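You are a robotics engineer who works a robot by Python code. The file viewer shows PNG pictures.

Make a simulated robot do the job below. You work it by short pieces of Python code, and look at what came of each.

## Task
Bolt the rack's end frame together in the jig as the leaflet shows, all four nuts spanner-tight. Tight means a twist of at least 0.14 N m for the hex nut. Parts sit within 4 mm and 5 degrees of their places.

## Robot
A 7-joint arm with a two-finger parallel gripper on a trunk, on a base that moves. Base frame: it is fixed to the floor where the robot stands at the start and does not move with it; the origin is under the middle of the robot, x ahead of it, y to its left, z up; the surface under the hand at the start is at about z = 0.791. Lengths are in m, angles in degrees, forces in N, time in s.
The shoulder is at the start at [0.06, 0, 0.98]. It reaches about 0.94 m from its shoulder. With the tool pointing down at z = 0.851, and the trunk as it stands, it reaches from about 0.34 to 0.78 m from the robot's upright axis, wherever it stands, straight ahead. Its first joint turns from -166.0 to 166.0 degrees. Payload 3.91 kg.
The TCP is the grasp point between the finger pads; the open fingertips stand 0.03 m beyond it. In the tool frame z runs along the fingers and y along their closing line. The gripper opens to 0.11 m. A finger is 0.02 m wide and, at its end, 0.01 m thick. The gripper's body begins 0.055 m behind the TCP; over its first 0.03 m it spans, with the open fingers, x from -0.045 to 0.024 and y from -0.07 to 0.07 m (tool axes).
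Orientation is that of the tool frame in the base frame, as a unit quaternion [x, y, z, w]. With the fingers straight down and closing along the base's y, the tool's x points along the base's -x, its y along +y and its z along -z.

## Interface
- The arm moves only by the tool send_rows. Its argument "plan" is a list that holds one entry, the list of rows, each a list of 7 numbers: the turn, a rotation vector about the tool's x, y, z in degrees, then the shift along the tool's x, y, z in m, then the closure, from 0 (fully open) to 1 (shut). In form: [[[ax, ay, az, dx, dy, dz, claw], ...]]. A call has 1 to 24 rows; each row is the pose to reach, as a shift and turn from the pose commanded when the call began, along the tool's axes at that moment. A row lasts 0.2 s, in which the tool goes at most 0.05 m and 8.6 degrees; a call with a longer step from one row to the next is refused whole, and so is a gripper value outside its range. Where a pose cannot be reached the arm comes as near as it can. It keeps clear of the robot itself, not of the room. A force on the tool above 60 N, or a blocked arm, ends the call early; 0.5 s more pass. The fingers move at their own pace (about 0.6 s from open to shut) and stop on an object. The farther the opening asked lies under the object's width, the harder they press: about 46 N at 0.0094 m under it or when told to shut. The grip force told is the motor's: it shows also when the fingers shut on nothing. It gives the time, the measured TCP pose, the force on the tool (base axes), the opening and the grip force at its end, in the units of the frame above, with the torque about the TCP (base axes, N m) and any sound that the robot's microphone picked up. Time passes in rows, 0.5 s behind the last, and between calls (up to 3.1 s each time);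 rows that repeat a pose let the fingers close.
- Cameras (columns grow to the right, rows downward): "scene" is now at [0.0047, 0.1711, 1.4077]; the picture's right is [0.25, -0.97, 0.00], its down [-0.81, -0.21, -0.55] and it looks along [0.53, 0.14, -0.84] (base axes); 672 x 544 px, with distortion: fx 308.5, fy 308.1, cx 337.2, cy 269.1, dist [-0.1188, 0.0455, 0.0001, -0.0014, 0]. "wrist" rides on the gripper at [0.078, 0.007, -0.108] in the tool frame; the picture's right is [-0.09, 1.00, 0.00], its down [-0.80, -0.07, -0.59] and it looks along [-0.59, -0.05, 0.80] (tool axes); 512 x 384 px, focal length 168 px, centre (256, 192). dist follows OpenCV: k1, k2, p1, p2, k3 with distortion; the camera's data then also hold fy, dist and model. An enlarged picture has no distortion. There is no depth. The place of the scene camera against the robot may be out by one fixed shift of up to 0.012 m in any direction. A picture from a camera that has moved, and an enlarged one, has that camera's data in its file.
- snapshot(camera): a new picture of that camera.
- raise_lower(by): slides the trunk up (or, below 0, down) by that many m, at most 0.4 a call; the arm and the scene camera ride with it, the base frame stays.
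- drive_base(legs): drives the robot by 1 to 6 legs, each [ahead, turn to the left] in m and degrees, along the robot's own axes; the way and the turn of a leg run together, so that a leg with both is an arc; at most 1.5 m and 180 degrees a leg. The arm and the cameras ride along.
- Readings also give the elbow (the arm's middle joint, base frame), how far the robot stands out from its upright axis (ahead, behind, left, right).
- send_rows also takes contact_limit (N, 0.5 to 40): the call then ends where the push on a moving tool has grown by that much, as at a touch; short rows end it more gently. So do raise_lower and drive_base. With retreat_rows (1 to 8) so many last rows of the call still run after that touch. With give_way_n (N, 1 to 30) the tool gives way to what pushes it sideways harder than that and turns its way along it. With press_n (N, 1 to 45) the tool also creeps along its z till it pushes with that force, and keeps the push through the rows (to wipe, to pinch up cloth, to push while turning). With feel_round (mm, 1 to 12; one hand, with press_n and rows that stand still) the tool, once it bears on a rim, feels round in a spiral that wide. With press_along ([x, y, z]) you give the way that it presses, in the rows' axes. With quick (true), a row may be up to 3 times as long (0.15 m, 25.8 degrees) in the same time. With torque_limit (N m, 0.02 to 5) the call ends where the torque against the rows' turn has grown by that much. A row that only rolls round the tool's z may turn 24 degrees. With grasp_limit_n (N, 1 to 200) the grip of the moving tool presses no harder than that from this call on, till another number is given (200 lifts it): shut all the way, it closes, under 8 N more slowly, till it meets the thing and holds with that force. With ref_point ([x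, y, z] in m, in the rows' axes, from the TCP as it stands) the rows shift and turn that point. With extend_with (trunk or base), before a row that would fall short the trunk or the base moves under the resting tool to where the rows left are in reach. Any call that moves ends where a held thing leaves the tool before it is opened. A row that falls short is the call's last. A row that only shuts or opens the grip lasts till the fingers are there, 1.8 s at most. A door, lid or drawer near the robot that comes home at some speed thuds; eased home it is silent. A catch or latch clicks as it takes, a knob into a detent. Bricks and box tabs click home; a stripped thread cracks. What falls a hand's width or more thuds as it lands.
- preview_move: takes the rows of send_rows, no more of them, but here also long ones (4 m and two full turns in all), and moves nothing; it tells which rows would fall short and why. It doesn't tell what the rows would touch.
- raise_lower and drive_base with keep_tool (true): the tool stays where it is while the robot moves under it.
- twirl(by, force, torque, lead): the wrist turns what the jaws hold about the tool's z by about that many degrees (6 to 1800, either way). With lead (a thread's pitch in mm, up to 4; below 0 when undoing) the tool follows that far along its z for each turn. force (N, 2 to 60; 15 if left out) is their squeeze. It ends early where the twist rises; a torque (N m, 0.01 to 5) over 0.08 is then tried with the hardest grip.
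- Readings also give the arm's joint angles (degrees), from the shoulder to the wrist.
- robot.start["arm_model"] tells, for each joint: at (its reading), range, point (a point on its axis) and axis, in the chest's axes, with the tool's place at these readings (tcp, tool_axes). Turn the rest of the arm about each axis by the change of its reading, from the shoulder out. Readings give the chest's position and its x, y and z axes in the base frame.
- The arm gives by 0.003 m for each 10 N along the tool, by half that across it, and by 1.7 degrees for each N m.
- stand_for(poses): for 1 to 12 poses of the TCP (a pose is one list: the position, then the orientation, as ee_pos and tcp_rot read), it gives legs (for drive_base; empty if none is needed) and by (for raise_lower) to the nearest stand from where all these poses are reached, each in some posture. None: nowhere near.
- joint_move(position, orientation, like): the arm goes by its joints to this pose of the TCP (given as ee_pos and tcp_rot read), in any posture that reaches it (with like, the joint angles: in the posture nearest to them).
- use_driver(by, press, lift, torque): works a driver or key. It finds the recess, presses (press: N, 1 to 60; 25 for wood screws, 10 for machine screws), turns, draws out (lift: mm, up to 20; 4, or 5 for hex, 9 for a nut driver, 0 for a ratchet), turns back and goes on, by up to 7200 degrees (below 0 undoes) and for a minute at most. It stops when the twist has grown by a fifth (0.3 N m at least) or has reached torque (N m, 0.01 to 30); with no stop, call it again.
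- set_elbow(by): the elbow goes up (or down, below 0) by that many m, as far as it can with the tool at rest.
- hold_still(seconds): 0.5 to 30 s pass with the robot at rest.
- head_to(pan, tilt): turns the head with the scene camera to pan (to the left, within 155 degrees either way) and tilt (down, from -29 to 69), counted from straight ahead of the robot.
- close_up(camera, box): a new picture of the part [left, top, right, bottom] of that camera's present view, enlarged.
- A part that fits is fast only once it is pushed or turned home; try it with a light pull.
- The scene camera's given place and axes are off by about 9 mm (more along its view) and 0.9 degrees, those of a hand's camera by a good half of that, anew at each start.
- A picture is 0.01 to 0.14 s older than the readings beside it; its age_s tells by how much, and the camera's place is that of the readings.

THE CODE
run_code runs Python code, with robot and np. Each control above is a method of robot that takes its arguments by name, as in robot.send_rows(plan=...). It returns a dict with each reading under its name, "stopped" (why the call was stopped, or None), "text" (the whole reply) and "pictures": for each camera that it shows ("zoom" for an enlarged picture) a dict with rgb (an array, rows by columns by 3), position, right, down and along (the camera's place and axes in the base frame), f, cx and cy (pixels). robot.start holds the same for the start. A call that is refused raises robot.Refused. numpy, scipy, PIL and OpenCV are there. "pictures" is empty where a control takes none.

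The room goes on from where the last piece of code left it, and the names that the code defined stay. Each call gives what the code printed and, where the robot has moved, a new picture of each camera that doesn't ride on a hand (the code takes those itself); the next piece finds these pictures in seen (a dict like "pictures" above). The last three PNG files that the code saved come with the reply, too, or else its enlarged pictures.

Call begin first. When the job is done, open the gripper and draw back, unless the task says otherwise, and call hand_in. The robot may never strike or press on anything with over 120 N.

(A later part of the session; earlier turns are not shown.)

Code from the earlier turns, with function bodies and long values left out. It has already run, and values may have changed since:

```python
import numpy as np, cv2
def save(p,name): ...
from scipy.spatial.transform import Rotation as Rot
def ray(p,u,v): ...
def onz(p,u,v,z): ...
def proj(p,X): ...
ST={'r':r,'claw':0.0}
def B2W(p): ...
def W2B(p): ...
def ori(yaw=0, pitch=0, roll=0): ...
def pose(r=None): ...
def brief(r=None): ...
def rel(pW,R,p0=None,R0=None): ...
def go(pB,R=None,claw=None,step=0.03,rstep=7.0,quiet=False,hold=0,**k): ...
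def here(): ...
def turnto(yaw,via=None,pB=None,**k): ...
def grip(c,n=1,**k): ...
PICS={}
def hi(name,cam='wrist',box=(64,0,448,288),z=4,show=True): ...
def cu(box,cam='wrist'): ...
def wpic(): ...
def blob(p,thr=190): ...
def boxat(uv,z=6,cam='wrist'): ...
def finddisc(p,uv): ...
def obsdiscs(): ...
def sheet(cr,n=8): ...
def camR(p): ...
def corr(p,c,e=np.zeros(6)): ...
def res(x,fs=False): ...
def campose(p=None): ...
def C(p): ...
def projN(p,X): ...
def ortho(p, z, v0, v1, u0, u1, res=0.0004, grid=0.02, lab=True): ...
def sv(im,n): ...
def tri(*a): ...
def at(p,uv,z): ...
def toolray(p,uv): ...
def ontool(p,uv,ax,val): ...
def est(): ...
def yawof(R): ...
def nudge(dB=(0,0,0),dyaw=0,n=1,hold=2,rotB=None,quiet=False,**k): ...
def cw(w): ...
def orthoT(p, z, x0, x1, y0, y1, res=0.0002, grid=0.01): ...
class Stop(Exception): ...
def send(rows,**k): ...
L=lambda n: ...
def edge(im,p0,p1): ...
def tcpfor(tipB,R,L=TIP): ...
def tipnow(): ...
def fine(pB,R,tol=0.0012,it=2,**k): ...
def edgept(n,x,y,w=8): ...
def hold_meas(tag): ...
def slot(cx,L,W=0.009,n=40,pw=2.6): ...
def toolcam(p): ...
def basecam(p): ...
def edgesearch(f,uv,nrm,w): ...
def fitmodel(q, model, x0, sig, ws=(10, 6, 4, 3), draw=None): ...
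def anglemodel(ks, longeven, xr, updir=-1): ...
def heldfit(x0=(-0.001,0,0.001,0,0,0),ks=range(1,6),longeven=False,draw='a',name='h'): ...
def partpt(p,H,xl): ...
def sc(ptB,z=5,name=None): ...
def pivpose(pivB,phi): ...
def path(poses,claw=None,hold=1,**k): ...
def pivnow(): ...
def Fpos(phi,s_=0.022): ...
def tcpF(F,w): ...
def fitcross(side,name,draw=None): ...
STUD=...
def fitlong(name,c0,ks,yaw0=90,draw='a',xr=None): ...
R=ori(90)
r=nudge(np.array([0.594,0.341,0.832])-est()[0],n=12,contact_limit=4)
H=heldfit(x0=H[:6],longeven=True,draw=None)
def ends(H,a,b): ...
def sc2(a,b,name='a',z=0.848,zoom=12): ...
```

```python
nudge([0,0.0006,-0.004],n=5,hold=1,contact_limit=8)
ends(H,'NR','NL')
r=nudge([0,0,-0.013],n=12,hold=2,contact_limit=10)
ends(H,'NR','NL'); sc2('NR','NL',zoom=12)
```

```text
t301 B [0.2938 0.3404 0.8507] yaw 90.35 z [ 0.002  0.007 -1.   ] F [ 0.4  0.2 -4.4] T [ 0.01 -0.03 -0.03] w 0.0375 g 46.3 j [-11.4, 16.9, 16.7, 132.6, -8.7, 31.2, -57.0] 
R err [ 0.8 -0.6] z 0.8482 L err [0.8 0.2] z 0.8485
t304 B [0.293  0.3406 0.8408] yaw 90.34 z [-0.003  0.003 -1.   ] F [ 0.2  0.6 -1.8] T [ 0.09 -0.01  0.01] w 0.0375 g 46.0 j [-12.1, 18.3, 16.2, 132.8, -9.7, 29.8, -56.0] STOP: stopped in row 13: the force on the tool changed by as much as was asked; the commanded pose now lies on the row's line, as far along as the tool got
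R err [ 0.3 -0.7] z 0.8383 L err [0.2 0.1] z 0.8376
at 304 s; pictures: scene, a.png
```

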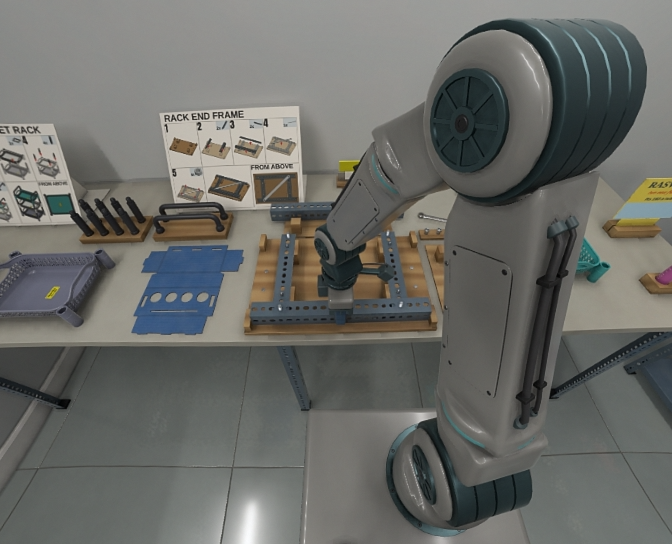

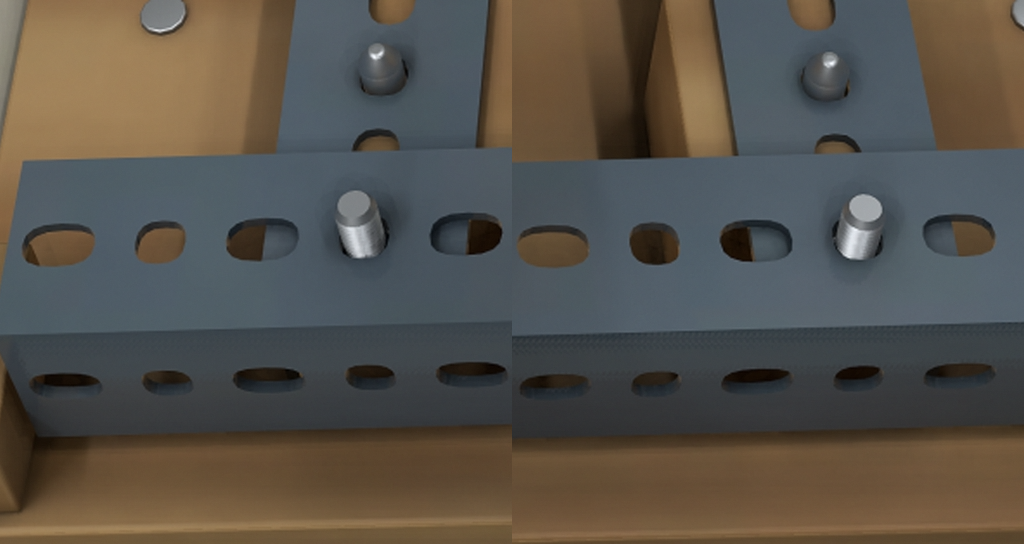

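```python
grip(cw(0.043),n=4)
ST['r']=robot.hold_still(seconds=1); brief()
grip(cw(0.056),n=2)
nudge([0,0,0.06],n=6,hold=0)
sc2('NR','NL',zoom=12,name='b')
go([0.2927,0.3408,0.92],ori(90),claw=cw(0.07),hold=1)
X=fitlong('n2',[0.2927,0.3408,0.8387],range(-5,4),yaw0=90.3)
```

```text
t305 B [0.293  0.3407 0.8407] yaw 90.34 z [-0.003  0.003 -1.   ] F [-0.1  0.4  0. ] T [-0.01 -0.01 -0.01] w 0.0428 g 0.0 j [-12.1, 18.4, 16.1, 132.8, -9.8, 29.8, -55.9] 
t306 B [0.293  0.3407 0.8407] yaw 90.34 z [-0.003  0.003 -1.   ] F [-0.3  0.7 -0.2] T [ 0.04 -0.02 -0.02] w 0.0428 g 0.0 j [-12.1, 18.4, 16.1, 132.8, -9.8, 29.8, -55.9] 
t307 B [0.293  0.3408 0.8406] yaw 90.34 z [-0.003  0.003 -1.   ] F [ 0.3  0.5 -0.3] T [-0.01  0.05 -0.01] w 0.0556 g 0.1 j [-12.1, 18.4, 16.1, 132.8, -9.8, 29.8, -55.9] 
t308 B [0.2923 0.3403 0.8989] yaw 90.26 z [-0.003  0.003 -1.   ] F [ 0.5 -0.6 -0.2] T [-0.04  0.01 -0.01] w 0.0556 g 0.0 j [-9.3, 10.3, 18.6, 130.1, -4.8, 40.1, -60.5] 
t309 B [0.2916 0.3398 0.9207] yaw 90.26 z [-0.003  0.003 -1.   ] F [0.4 0.3 0.2] T [-0.   -0.01 -0.02] w 0.0697 g 0.1 j [-8.8, 7.8, 19.0, 128.9, -3.4, 43.7, -61.8] 
[0.2926 0.3404 0.8381] [ 0.99  0.48 90.29] 0.22 431
at 309 s; pictures: scene, b.png, a.png
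```

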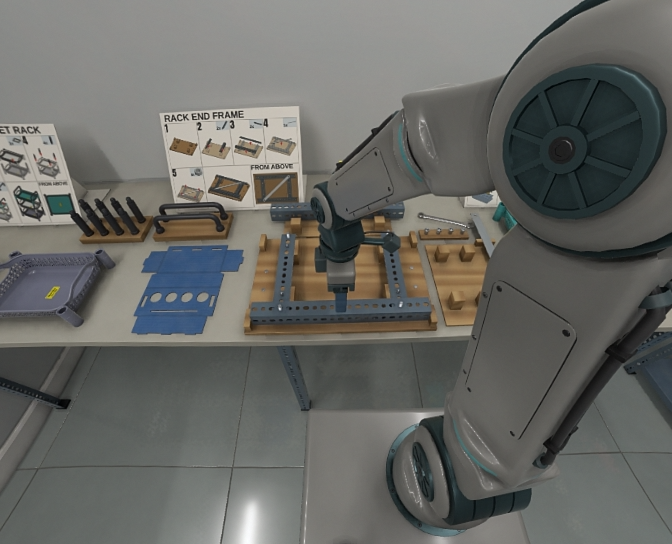

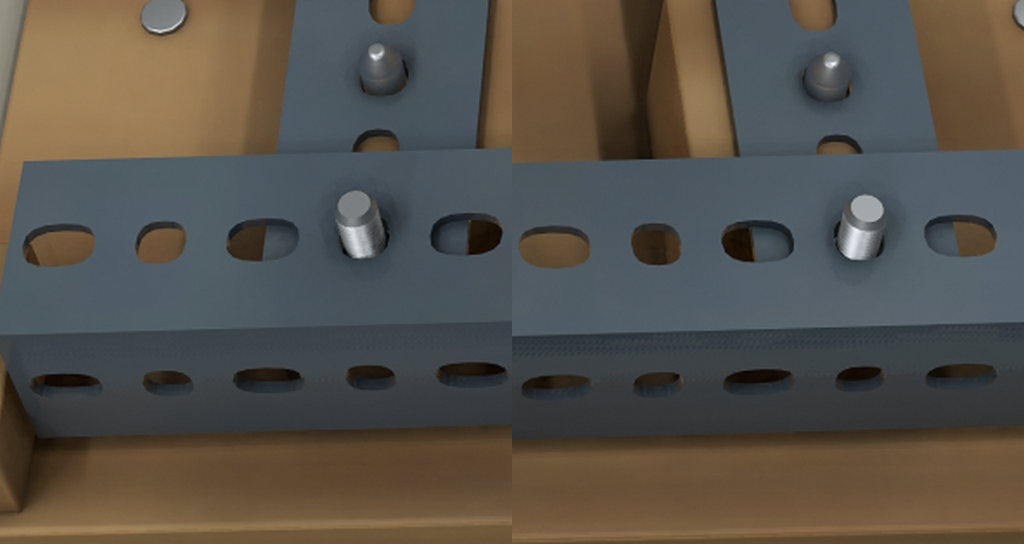

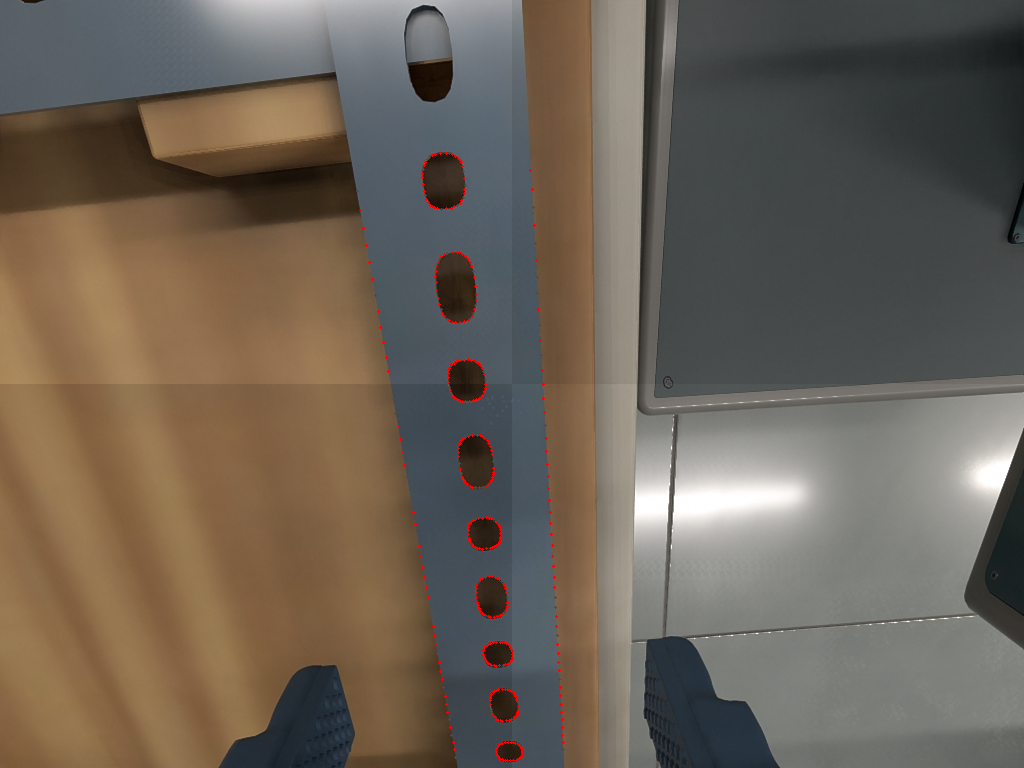

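```python
go([0.45,0.34,0.95],ori(0),quiet=True)
go([0.56,0.34,0.95],ori(-90),quiet=True)
go([0.653,0.3405,0.92],ori(-90),claw=cw(0.06),step=0.015,hold=2)
X=fitlong('n3',[0.6535,0.341,0.8295],range(-3,6))
```

```text
t317 B [0.6527 0.3424 0.9172] yaw -89.90 z [ 0.004  0.001 -1.   ] F [-0.5  0.2  0.2] T [-0.02 -0.01 -0.01] w 0.0596 g 0.0 j [-19.3, 60.3, -15.7, 39.1, 13.8, 81.5, 97.6] 
[0.6538 0.3413 0.8304] [-7.8e-01  2.0e-02  9.0e+01] 0.24 443
at 317 s; pictures: scene, a.png
```

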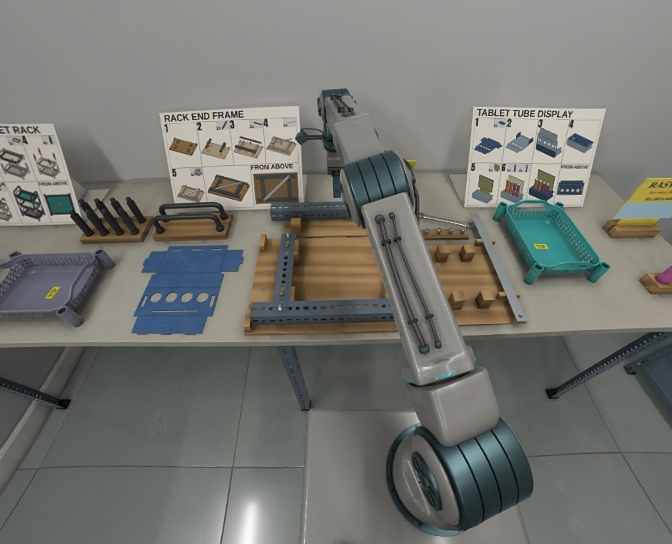

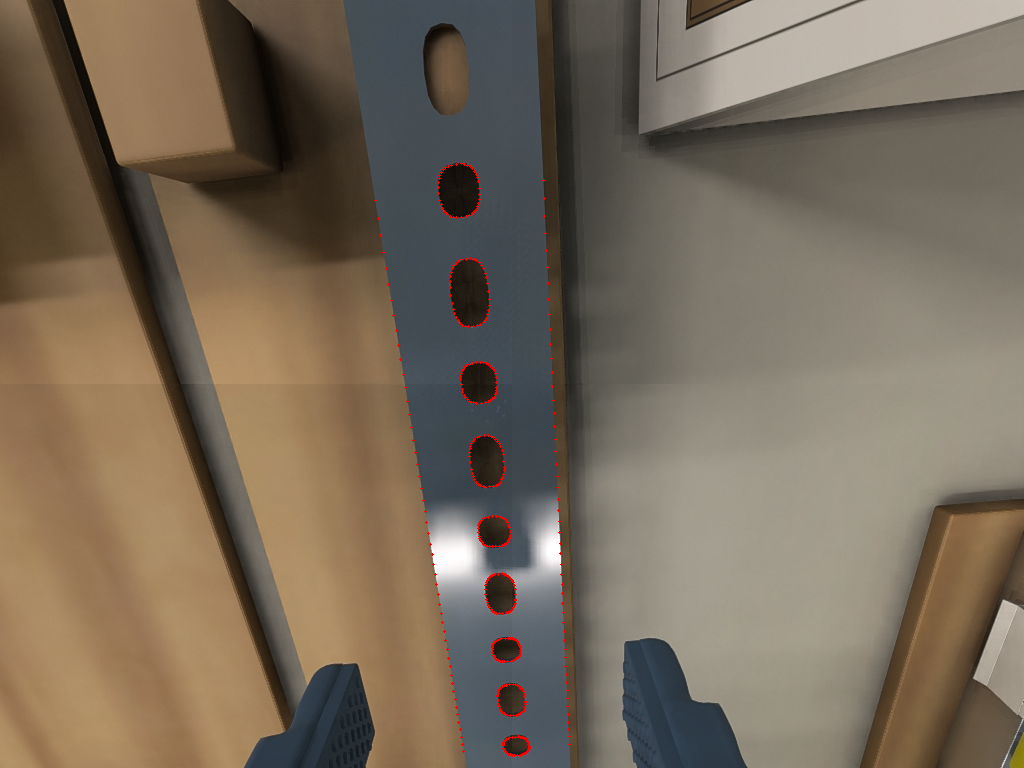

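```python
R=ori(-90)
go([0.6538,0.3412,0.870],R,claw=cw(0.048),step=0.012,hold=2)
fine([0.6538,0.3412,0.865],R,tol=0.0015,it=2)
r=nudge(np.array([0.6538,0.3412,0.832])-est()[0],n=12,contact_limit=4)
print(tipnow())
if not r['stopped']:
    grip(1.0,n=4)
    nudge([0,0,0.006],n=3,hold=3); print(ST['r'].get('mean force'))
    H=heldfit(x0=(0,0,0.002,0,0,0),longeven=True)
```

```text
t319 B [0.6534 0.339  0.8712] yaw -89.90 z [ 0.006 -0.    -1.   ] F [0.8 0.1 0.1] T [ 0.01 -0.04 -0.01] w 0.0476 g 0.1 j [-19.5, 62.0, -15.4, 43.4, 14.0, 75.6, 96.9] 
fine err mm [0.3 0.1 0.4] deg [ 0.06 -0.25  0.14]
t322 B [0.6544 0.3393 0.8329] yaw -89.90 z [ 0.004  0.001 -1.   ] F [0.3 0.1 0. ] T [ 0.01 -0.01 -0.01] w 0.0476 g 0.1 j [-19.5, 64.3, -15.1, 45.4, 14.3, 71.4, 96.6] 
[0.65478436 0.33942452 0.8041124 ]
t324 B [0.6544 0.3393 0.831 ] yaw -89.90 z [-0.003  0.    -1.   ] F [ 0.3 -1.2  0.8] T [0.   0.02 0.02] w 0.0377 g 46.1 j [-19.4, 64.5, -15.0, 44.8, 14.3, 72.0, 96.6] 
t325 B [0.6549 0.3418 0.836 ] yaw -89.90 z [ 0.  0. -1.] F [ 0.5 -0.3 -5.1] T [-0.01 -0.07 -0.01] w 0.0377 g 45.6 j [-19.6, 64.1, -15.1, 44.9, 14.2, 72.2, 96.7] 
[0.1, -0.1, -4.94]
held [0.0011 0.0001 0.0027] [-0.66  0.61  0.19] 0.24 257
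held [0.0011 0.0001 0.0027] [-0.61  0.59  0.19] 0.23 256
at 325 s; pictures: scene, a.png
```

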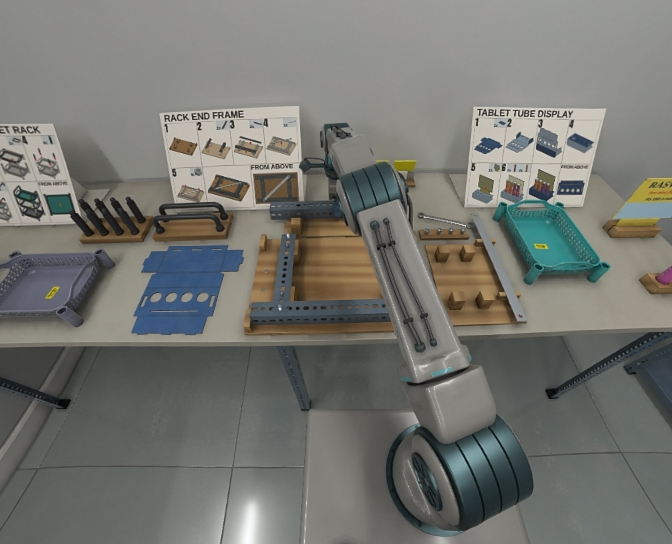

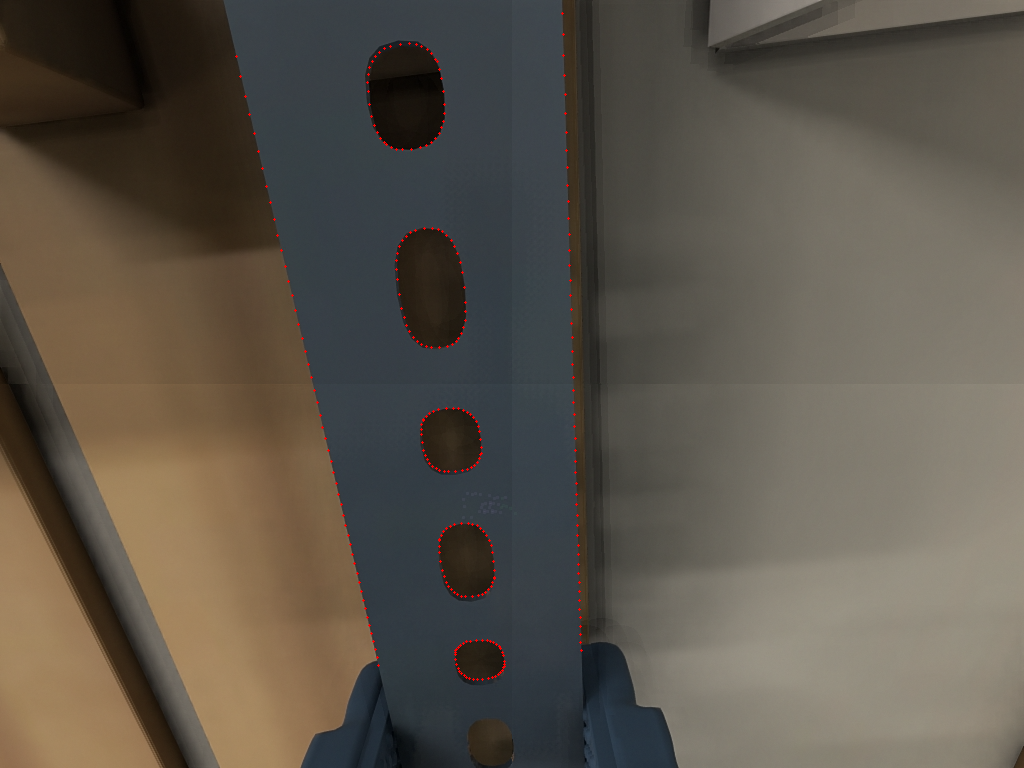

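```python
go([0.651,0.341,0.905],ori(-90),step=0.005)
go([0.43,0.341,0.905],ori(-90),step=0.012)
go([0.43,0.341,0.905],ori(0),rstep=4)
go([0.43,0.341,0.905],ori(90.1),rstep=4)
go([0.5207,0.3419,0.90],ori(90.1),step=0.012)
go([0.5207,0.3419,0.864],ori(90.3),step=0.005,hold=2,contact_limit=4)
H=heldfit(x0=H[:6],longeven=True,draw=None)
ends(H,'FR','FL'); sc2('FR','FL',zoom=10)
```

```text
t328 B [0.6512 0.3393 0.9075] yaw -89.90 z [ 0.  0. -1.] F [-0.2 -0.4 -4.7] T [-0.01 -0.03 -0.01] w 0.0377 g 46.3 j [-19.3, 60.1, -15.5, 41.2, 13.6, 79.9, 97.3] 
t332 B [0.4288 0.3429 0.905 ] yaw -90.48 z [-0.004  0.002 -1.   ] F [-0.2 -0.6 -4.3] T [-0.05 -0.06  0.02] w 0.0377 g 46.4 j [-34.0, 25.7, -17.6, 105.8, 9.9, 50.2, 100.4] 
t337 B [0.4301 0.3403 0.9056] yaw 0.09 z [ 0.002  0.002 -1.   ] F [-0.2  0.4 -5.4] T [ 0.03 -0.02  0.02] w 0.0377 g 45.8 j [-17.8, 24.8, 2.3, 105.7, -1.2, 49.4, 18.9] 
t343 B [0.4306 0.3413 0.9041] yaw 90.18 z [-0.002 -0.004 -1.   ] F [-0.5  0.1 -5. ] T [ 0.04  0.02 -0.01] w 0.0377 g 46.1 j [-2.7, 26.5, 22.0, 105.5, -12.9, 50.6, -60.9] 
t345 B [0.5197 0.3403 0.9012] yaw 90.18 z [ 0.     0.003 -1.   ] F [-0.4 -0.8 -5.1] T [-0.01  0.01 -0.03] w 0.0377 g 45.9 j [-3.1, 37.7, 20.6, 86.7, -14.6, 58.0, -64.2] 
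t347 B [0.5216 0.342  0.8627] yaw 90.18 z [ 0.002 -0.006 -1.   ] F [ 0.4 -0.3 -5.4] T [ 0.04  0.06 -0.04] w 0.0377 g 45.6 j [-4.2, 40.9, 19.5, 87.9, -16.1, 54.0, -62.9] 
held [0.0011 0.0001 0.0028] [-0.32  0.53  0.18] 0.23 253
held [0.0011 0.0001 0.0027] [-0.32  0.52  0.18] 0.2 249
R err [-0.2  0.7] z 0.8622 L err [ 1.2 -0.2] z 0.8583
at 347 s; pictures: scene, a.png
```

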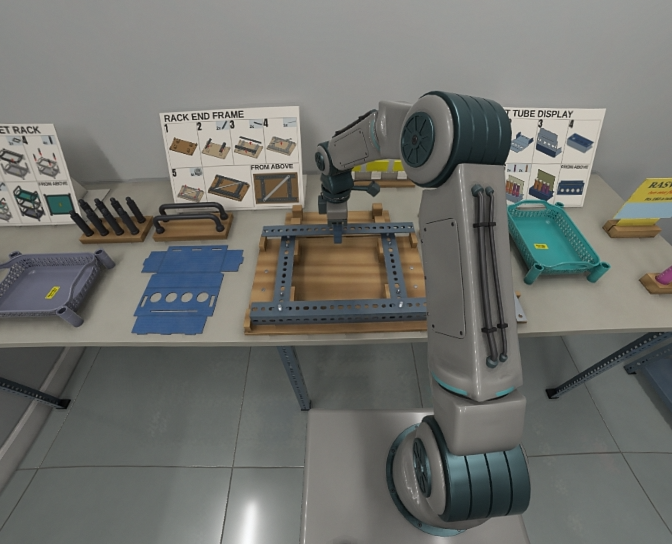

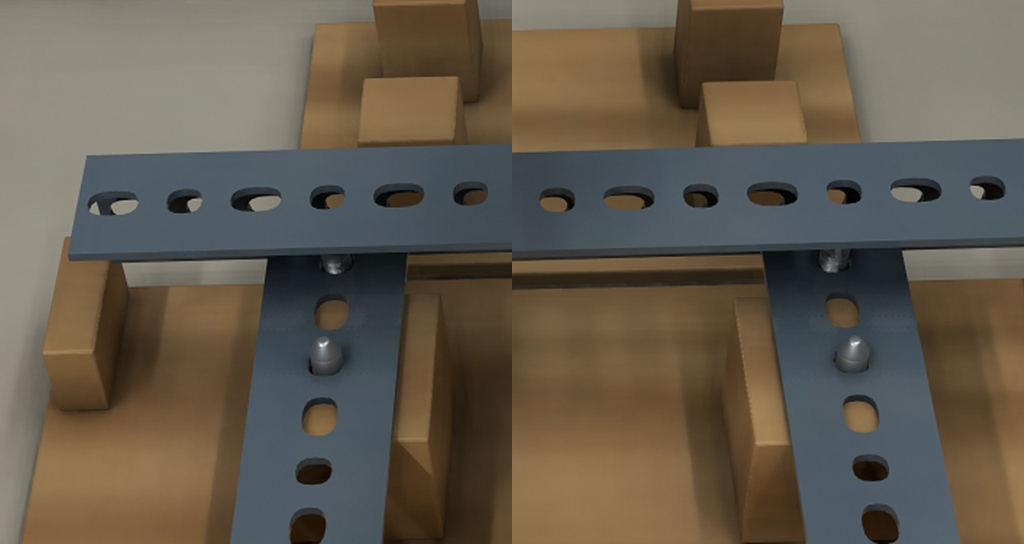

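```python
nudge([-0.0005,-0.0002,-0.007],rotB=[0.35,0,0.25],n=8,hold=2,contact_limit=4)
ends(H,'FR','FL'); sc2('FR','FL',zoom=14)
```

```text
t349 B [0.5203 0.3431 0.857 ] yaw 90.67 z [-0.001  0.004 -1.   ] F [ 0.1  0.7 -5.5] T [-0.    0.06 -0.01] w 0.0377 g 45.9 j [-4.0, 41.4, 19.8, 88.1, -16.0, 53.3, -63.5] 
R err [0.4 1.9] z 0.8553 L err [-0.5  1.1] z 0.8537
at 349 s; pictures: scene, a.png
```

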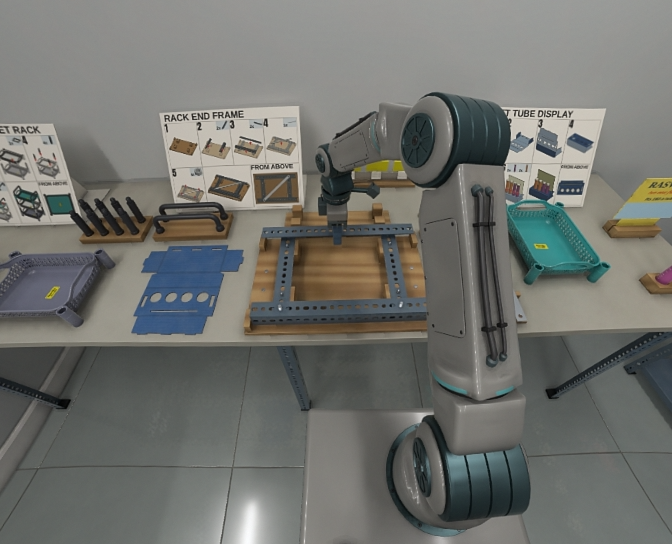

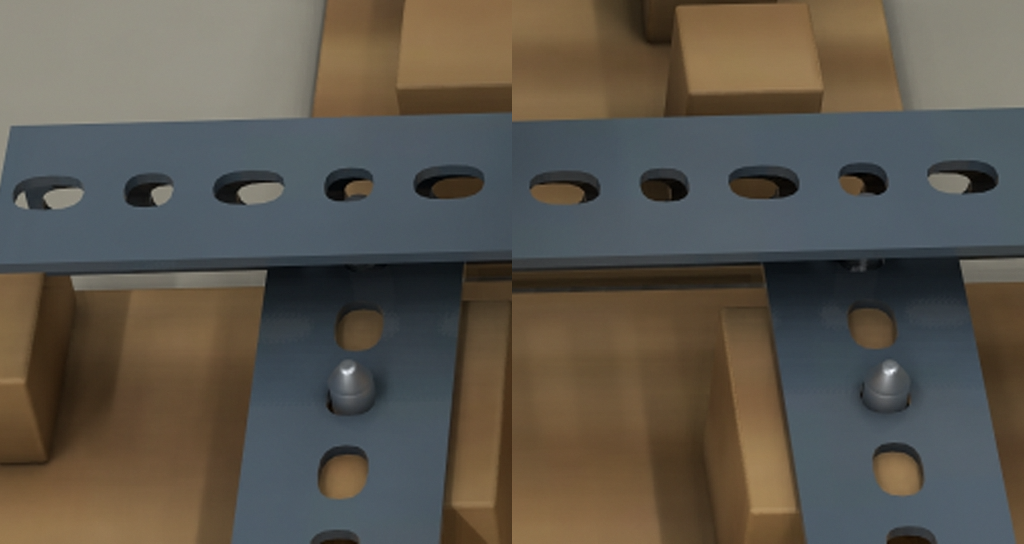

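```python
nudge([-0.0003,-0.0005,-0.003],n=5,hold=2,contact_limit=5)
ends(H,'FR','FL'); sc2('FR','FL',zoom=14)
```

```text
t351 B [0.5211 0.3433 0.8536] yaw 90.67 z [-0.001  0.004 -1.   ] F [ 0.3  0.6 -4.8] T [ 0.01  0.05 -0.02] w 0.0377 g 46.0 j [-4.0, 41.7, 19.7, 88.0, -16.1, 53.0, -63.5] 
R err [0.9 1.8] z 0.8520 L err [-0.1  0.9] z 0.8505
at 351 s; pictures: scene, a.png
```

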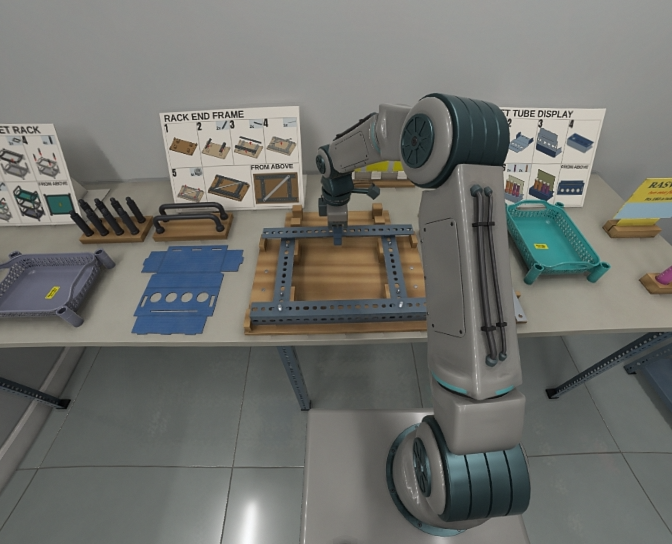

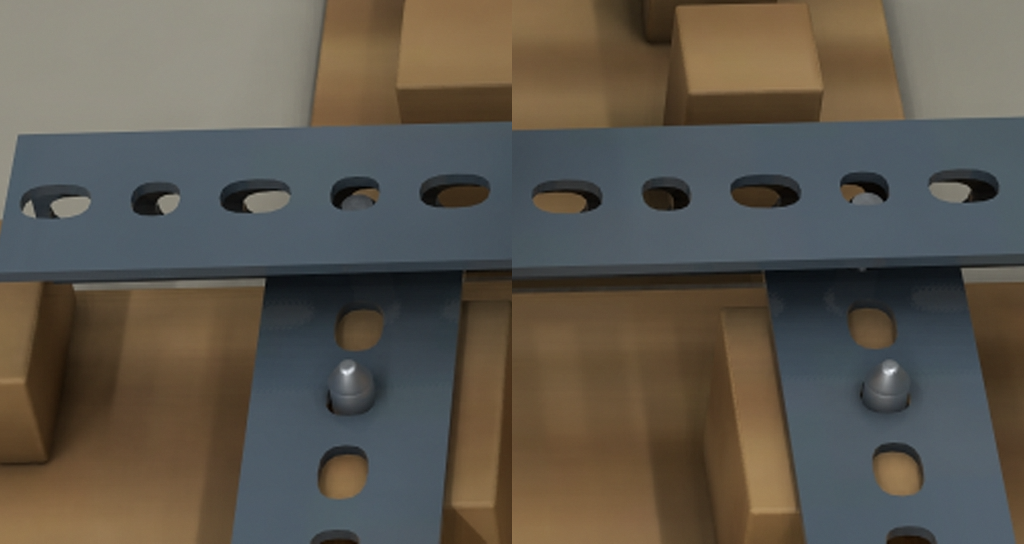

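```python
r=nudge([-0.0005,-0.0006,-0.004],n=6,hold=1,contact_limit=7)
ends(H,'FR','FL')
if not r['stopped']:
    r=nudge([0,0,-0.013],n=12,hold=2,contact_limit=10)
ends(H,'FR','FL'); sc2('FR','FL',zoom=14)
```

```text
t352 B [0.5211 0.3423 0.8481] yaw 90.51 z [ 0.002  0.004 -1.   ] F [ 0.1  1.  -4.1] T [ 0.06  0.06 -0.06] w 0.0377 g 45.7 j [-3.9, 42.0, 19.5, 88.6, -16.2, 52.1, -63.4] 
R err [0.7 0.9] z 0.8462 L err [0.2 0.1] z 0.8449
t355 B [0.52   0.3428 0.8407] yaw 90.35 z [ 0.003 -0.    -1.   ] F [-0.4 -0.3 -2.4] T [ 0.04 -0.01 -0.02] w 0.0377 g 46.0 j [-4.2, 42.5, 19.2, 88.9, -16.6, 51.2, -62.8] STOP: stopped in row 13: the force on the tool changed by as much as was asked; the commanded pose now lies on the row's line, as far along as the tool got
R err [-1.2  1.2] z 0.8389 L err [-0.8  0.4] z 0.8367
at 355 s; pictures: scene, a.png
```

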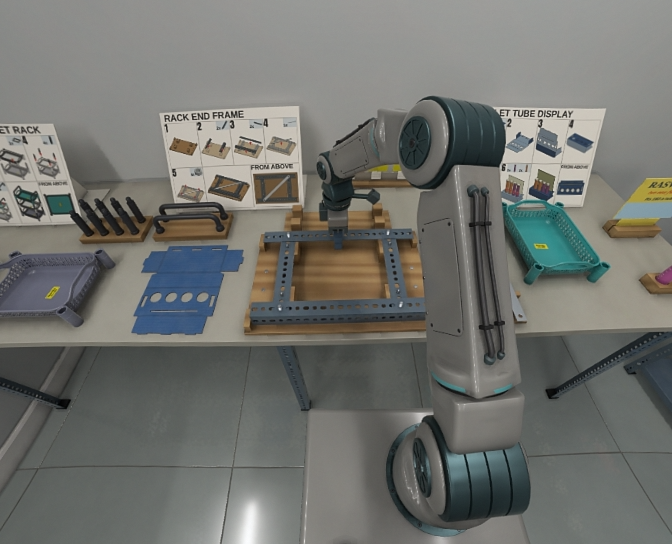

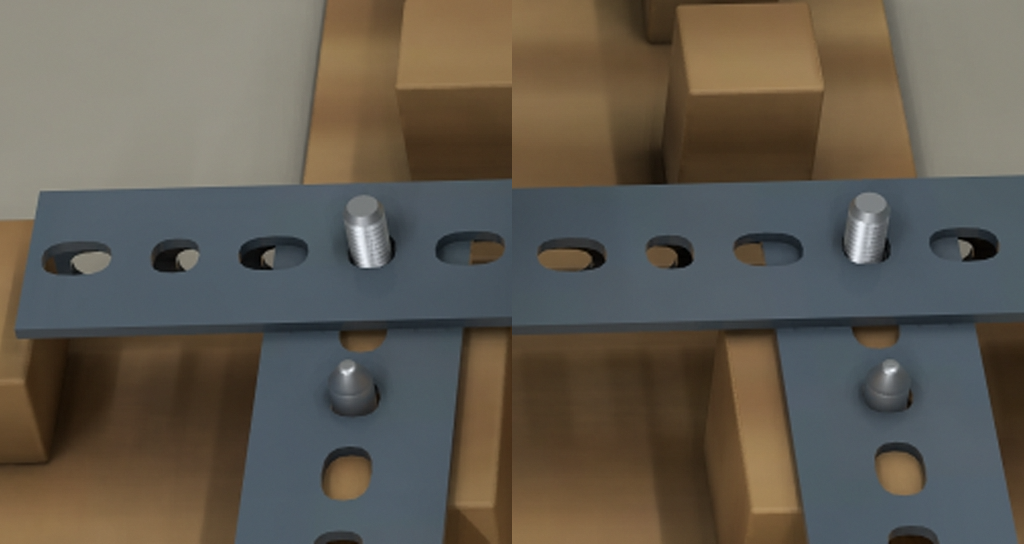

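```python
grip(cw(0.043),n=4)
grip(cw(0.056),n=2)
nudge([0,0,0.06],n=6,hold=0)
go([0.5207,0.3408,0.92],ori(90),claw=cw(0.07),hold=1)
X=fitlong('n4',[0.5207,0.3408,0.8387],range(-5,4),yaw0=90.3,draw=None)
def circmodel(x,cam,sel):
    t=np.linspace(0,2*np.pi,48,endpoint=False); N=np.c_[np.cos(t),np.sin(t),0*t]
    return x[:3]+N*x[3],N,None
def topview(pB,z,half=0.012,zoom=8,res=0.00006,name=None):
    w=C(dict(wpic(),cam='wrist')); p=cu(boxat(proj(w,B2W([pB[0],pB[1],z])),zoom))
    im=ortho(p,z,pB[0]-half,pB[0]+half,pB[1]-half,pB[1]+half,res=res,grid=0.002 if half<0.01 else 0.004)
    return p,im
def above(pB,yaw,z,**k):
    # put the hand camera straight over pB
    R=ori(yaw); off=W2B(R.apply([0.0778,0.0115,0]))
    return go([pB[0]-off[0],pB[1]-off[1],z],R,**k)
ims=[]
for k,yaw in (('FR',60),('NL',0)):
    above(STUD[k],yaw,0.90,hold=2)
    p,im=topview(STUD[k],0.850); PICS['s'+k]=p; ims.append(im)
sv(np.hstack(ims),'a')
go([0.42,0.1,0.93],ori(0),quiet=True)
above([0.275,-0.078],0,0.90,hold=2); p=hi('br1',box=(192,0,320,192),z=4,show=False)
above([0.50,-0.078],0,0.90,hold=2); p=hi('br2',box=(192,0,320,192),z=4,show=False)
sv(np.hstack([PICS['br1']['rgb'],PICS['br2']['rgb']]),'b')
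```

```text
t357 B [0.5201 0.343  0.8406] yaw 90.35 z [ 0.003 -0.    -1.   ] F [-0.3 -0.5 -0.1] T [-0.03 -0.04  0.02] w 0.0427 g 0.0 j [-4.2, 42.6, 19.1, 88.9, -16.6, 51.2, -62.8] 
t357 B [0.5202 0.3431 0.8404] yaw 90.35 z [ 0.003 -0.    -1.   ] F [-0.2 -0.1  0. ] T [-0.02  0.02  0.04] w 0.0555 g 0.2 j [-4.3, 42.6, 19.1, 88.9, -16.6, 51.2, -62.8] 
t359 B [0.5206 0.342  0.9024] yaw 90.35 z [ 0.003 -0.    -1.   ] F [ 0.5 -0.3  0.4] T [-0.01  0.02  0.01] w 0.0555 g 0.0 j [-3.3, 38.0, 20.6, 86.3, -14.8, 58.3, -64.3] 
t360 B [0.5208 0.3401 0.9182] yaw 89.77 z [ 0.003 -0.003 -1.   ] F [0.  0.1 0.5] T [-0.   -0.03 -0.02] w 0.07 g 0.1 j [-3.2, 36.8, 20.8, 85.4, -14.3, 60.4, -64.2] 
[0.519  0.3413 0.8384] [ 0.71  0.71 90.23] 0.19 420
t361 B [0.5696 0.2694 0.8991] yaw 60.17 z [-0.004  0.    -1.   ] F [ 0.5 -0.1  0.1] T [ 0.   -0.04 -0.01] w 0.07 g 0.0 j [-1.2, 42.4, 13.0, 76.8, -9.8, 62.2, -46.2] 
t364 B [0.3719 0.462  0.8984] yaw -0.02 z [ 0.004  0.002 -1.   ] F [0.4 0.1 0.1] T [-0.01  0.    0.04] w 0.07 g 0.2 j [-33.8, 25.5, 2.5, 106.1, -1.6, 48.1, 35.6] 
t369 B [ 0.3557 -0.0905  0.8994] yaw 0.21 z [-0.004 -0.004 -1.   ] F [ 0.7 -0.1 -0.3] T [-0.   -0.02 -0.03] w 0.07 g 0.0 j [25.7, 24.7, -10.6, 107.6, 5.7, 48.2, -41.0] 
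t371 B [ 0.5804 -0.0874  0.9001] yaw -0.36 z [ 0.006 -0.002 -1.   ] F [-0.2 -0.8 -0.5] T [0.03 0.01 0.  ] w 0.07 g 0.0 j [19.1, 52.9, -8.1, 55.8, 6.8, 71.3, -27.5]
at 371 s; pictures: scene, a.png, b.png
```

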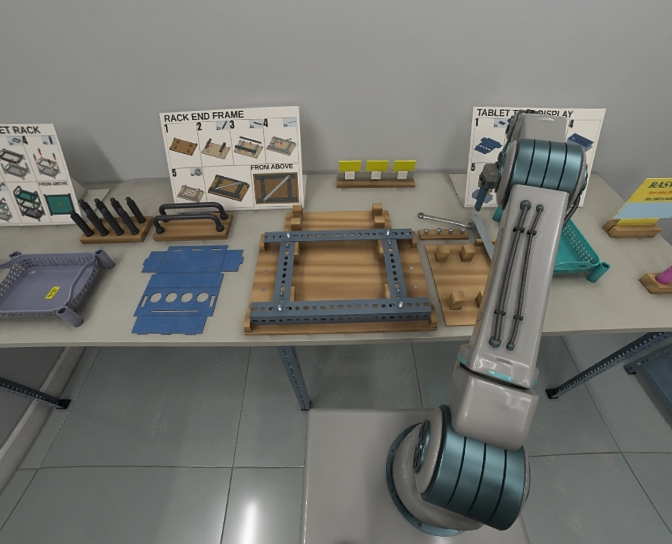

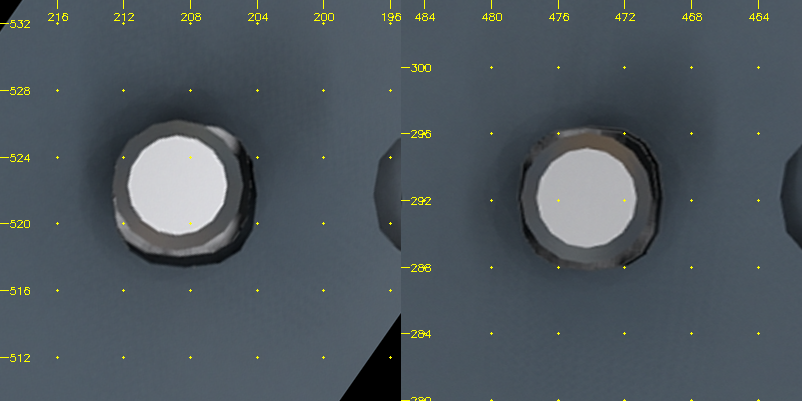

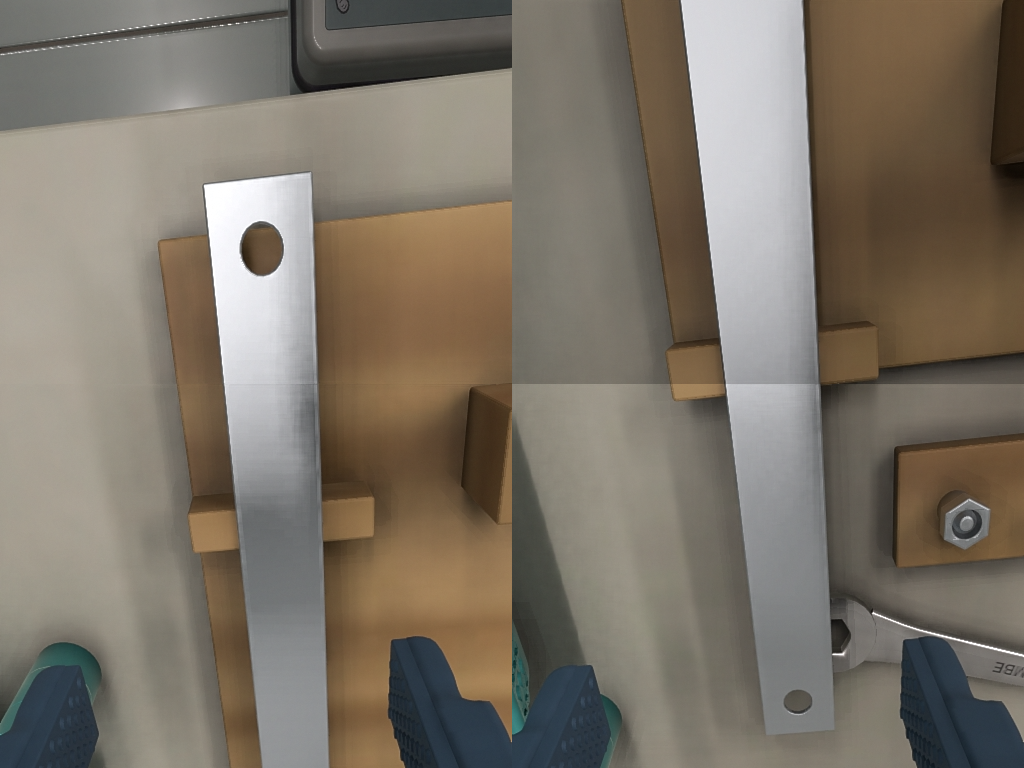

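```python
print('far',tri(('br2',(285,701)),('t2',(215,617))))
print('near',tri(('br1',(262,248)),('b1',(257,81))),tri(('br1',(262,248)),('fall',(89,107))))
for z in (0.804,0.806,0.808):
    print(z,[at(n,uv,z)[:2] for n,uv in (('br1',(262,248)),('b1',(257,81)),('fall',(89,107)),('br2',(285,701)),('t2',(215,617)))])
    print('  w',at('br1',(204,184),z),at('br1',(312,172),z),at('br2',(254,735),z),at('br2',(323,730),z))
above([0.62,-0.078],0,0.90,hold=2) if False else None
go([0.62,-0.08,0.90],ori(-20),hold=2); p=hi('br3',box=(128,0,384,192),z=4)
```

```text
far (array([ 0.6243, -0.0775,  0.8076]), [0.13, 0.13])
near (array([ 0.2723, -0.0772,  0.8091]), [1.25, 1.25]) (array([ 0.2729, -0.0777,  0.81  ]), [0.49, 0.49])
0.804 [array([ 0.2732, -0.0778]), array([ 0.2703, -0.0779]), array([ 0.2714, -0.0802]), array([ 0.6266, -0.0776]), array([ 0.6256, -0.0793])]
  w [ 0.2604 -0.0903  0.804 ] [ 0.2605 -0.0652  0.804 ] [ 0.6402 -0.0901  0.804 ] [ 0.6404 -0.0645  0.804 ]
0.806 [array([ 0.2733, -0.0778]), array([ 0.2707, -0.0774]), array([ 0.2717, -0.0793]), array([ 0.6254, -0.0776]), array([ 0.6248, -0.0783])]
  w [ 0.2605 -0.0902  0.806 ] [ 0.2606 -0.0654  0.806 ] [ 0.6388 -0.0899  0.806 ] [ 0.6391 -0.0646  0.806 ]
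0.808 [array([ 0.2733, -0.0779]), array([ 0.271 , -0.0769]), array([ 0.2721, -0.0784]), array([ 0.6242, -0.0775]), array([ 0.624 , -0.0772])]
  w [ 0.2607 -0.0901  0.808 ] [ 0.2608 -0.0655  0.808 ] [ 0.6375 -0.0898  0.808 ] [ 0.6377 -0.0647  0.808 ]
t372 B [ 0.6188 -0.0826  0.9013] yaw -19.86 z [ 0.001  0.002 -1.   ] F [-0.7 -0.4  0. ] T [ 0.01 -0.01 -0.02] w 0.07 g 0.1 j [17.5, 61.8, -11.2, 38.5, 10.1, 80.4, -6.4]
at 372 s; pictures: scene, br3.png
```

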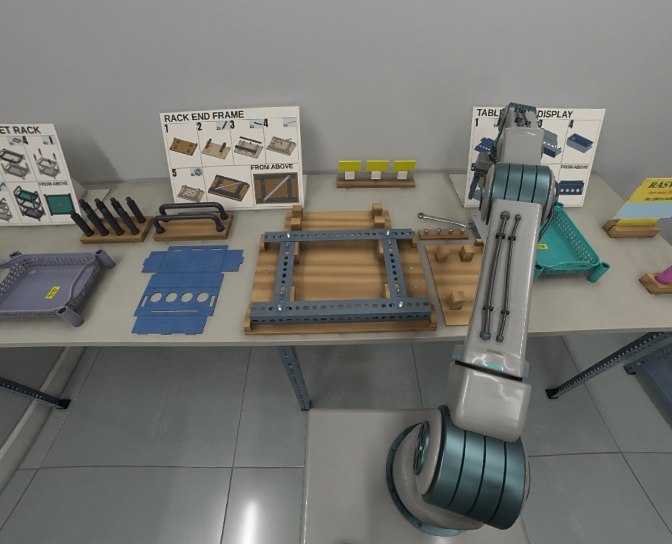

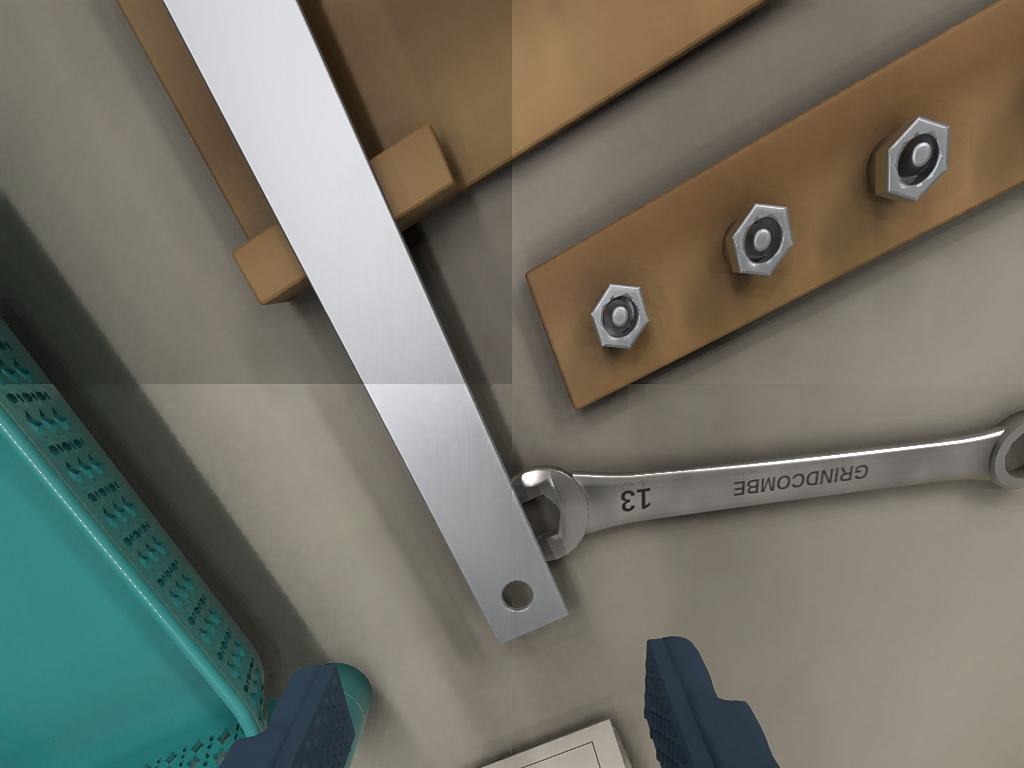

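```python
print(at('br3',(518,596),0.8085))
R=ori(0)
go([0.4484,-0.0775,0.89],R,claw=cw(0.036),hold=0)
go([0.4484,-0.0775,0.85],R,step=0.012,hold=2)
fine([0.4484,-0.0775,0.846],R,tol=0.0012,it=2)
r=nudge(np.array([0.4484,-0.0775,0.8215])-est()[0],n=10,contact_limit=4)
E0=[est()[0]]
if not r['stopped']:
    grip(cw(0.029),n=2); E0.append(est()[0]); grip(1.0,n=4); E0.append(est()[0])
    hi('g0',box=(128,0,384,192),z=4,show=False)
    nudge([0,0,0.006],n=3,hold=3); print(ST['r'].get('mean force'))
    hi('g',box=(128,0,384,192),z=4)
print(np.array(E0))
```

```text
[ 0.6233 -0.0785  0.8085]
t374 B [ 0.4492 -0.0773  0.8872] yaw -0.25 z [ 0.002  0.002 -1.   ] F [-0.  -0.3  0.6] T [0.01 0.01 0.02] w 0.0356 g 0.0 j [20.6, 34.6, -9.6, 93.0, 6.9, 52.8, -34.1] 
t375 B [ 0.4465 -0.0776  0.8504] yaw 0.21 z [-0.002  0.    -1.   ] F [-0.3 -0.6 -0.1] T [ 0.01 -0.    0.  ] w 0.0356 g 0.0 j [21.1, 37.5, -9.0, 94.7, 7.3, 48.3, -35.0] 
fine err mm [-0.7  0.1  1. ] deg [-0.02 -0.05  0.26]
t378 B [ 0.4493 -0.0776  0.8226] yaw 0.21 z [ 0.  0. -1.] F [ 0.5  0.6 -0.7] T [-0.01  0.   -0.03] w 0.0356 g 0.0 j [21.5, 40.4, -8.5, 94.6, 7.8, 45.5, -35.3] 
t379 B [ 0.4493 -0.0777  0.8224] yaw 0.21 z [ 0.  0. -1.] F [ 0.1 -0.1  0.1] T [0.03 0.02 0.01] w 0.029 g 0.1 j [21.5, 40.4, -8.5, 94.6, 7.8, 45.5, -35.3] 
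t380 B [ 0.4493 -0.0777  0.8224] yaw 0.09 z [ 0.  0. -1.] F [-0.4  0.6  0.1] T [-0.02 -0.09  0.02] w 0.0244 g 45.5 j [21.5, 40.5, -8.5, 94.6, 7.8, 45.4, -35.3] 
t382 B [ 0.4499 -0.0791  0.8282] yaw 0.21 z [ 0.  0. -1.] F [ 0.4 -0.5 -1.9] T [ 0.03 -0.02  0.05] w 0.0244 g 46.1 j [21.5, 39.8, -8.6, 94.7, 7.6, 46.1, -35.3] 
[-0.03, -0.02, -1.66]
[[ 0.44974397 -0.07778403  0.82356421]
 [ 0.44982701 -0.07785055  0.82340885]
 [ 0.44985302 -0.07787814  0.82338204]]
at 382 s; pictures: scene, g.png
```

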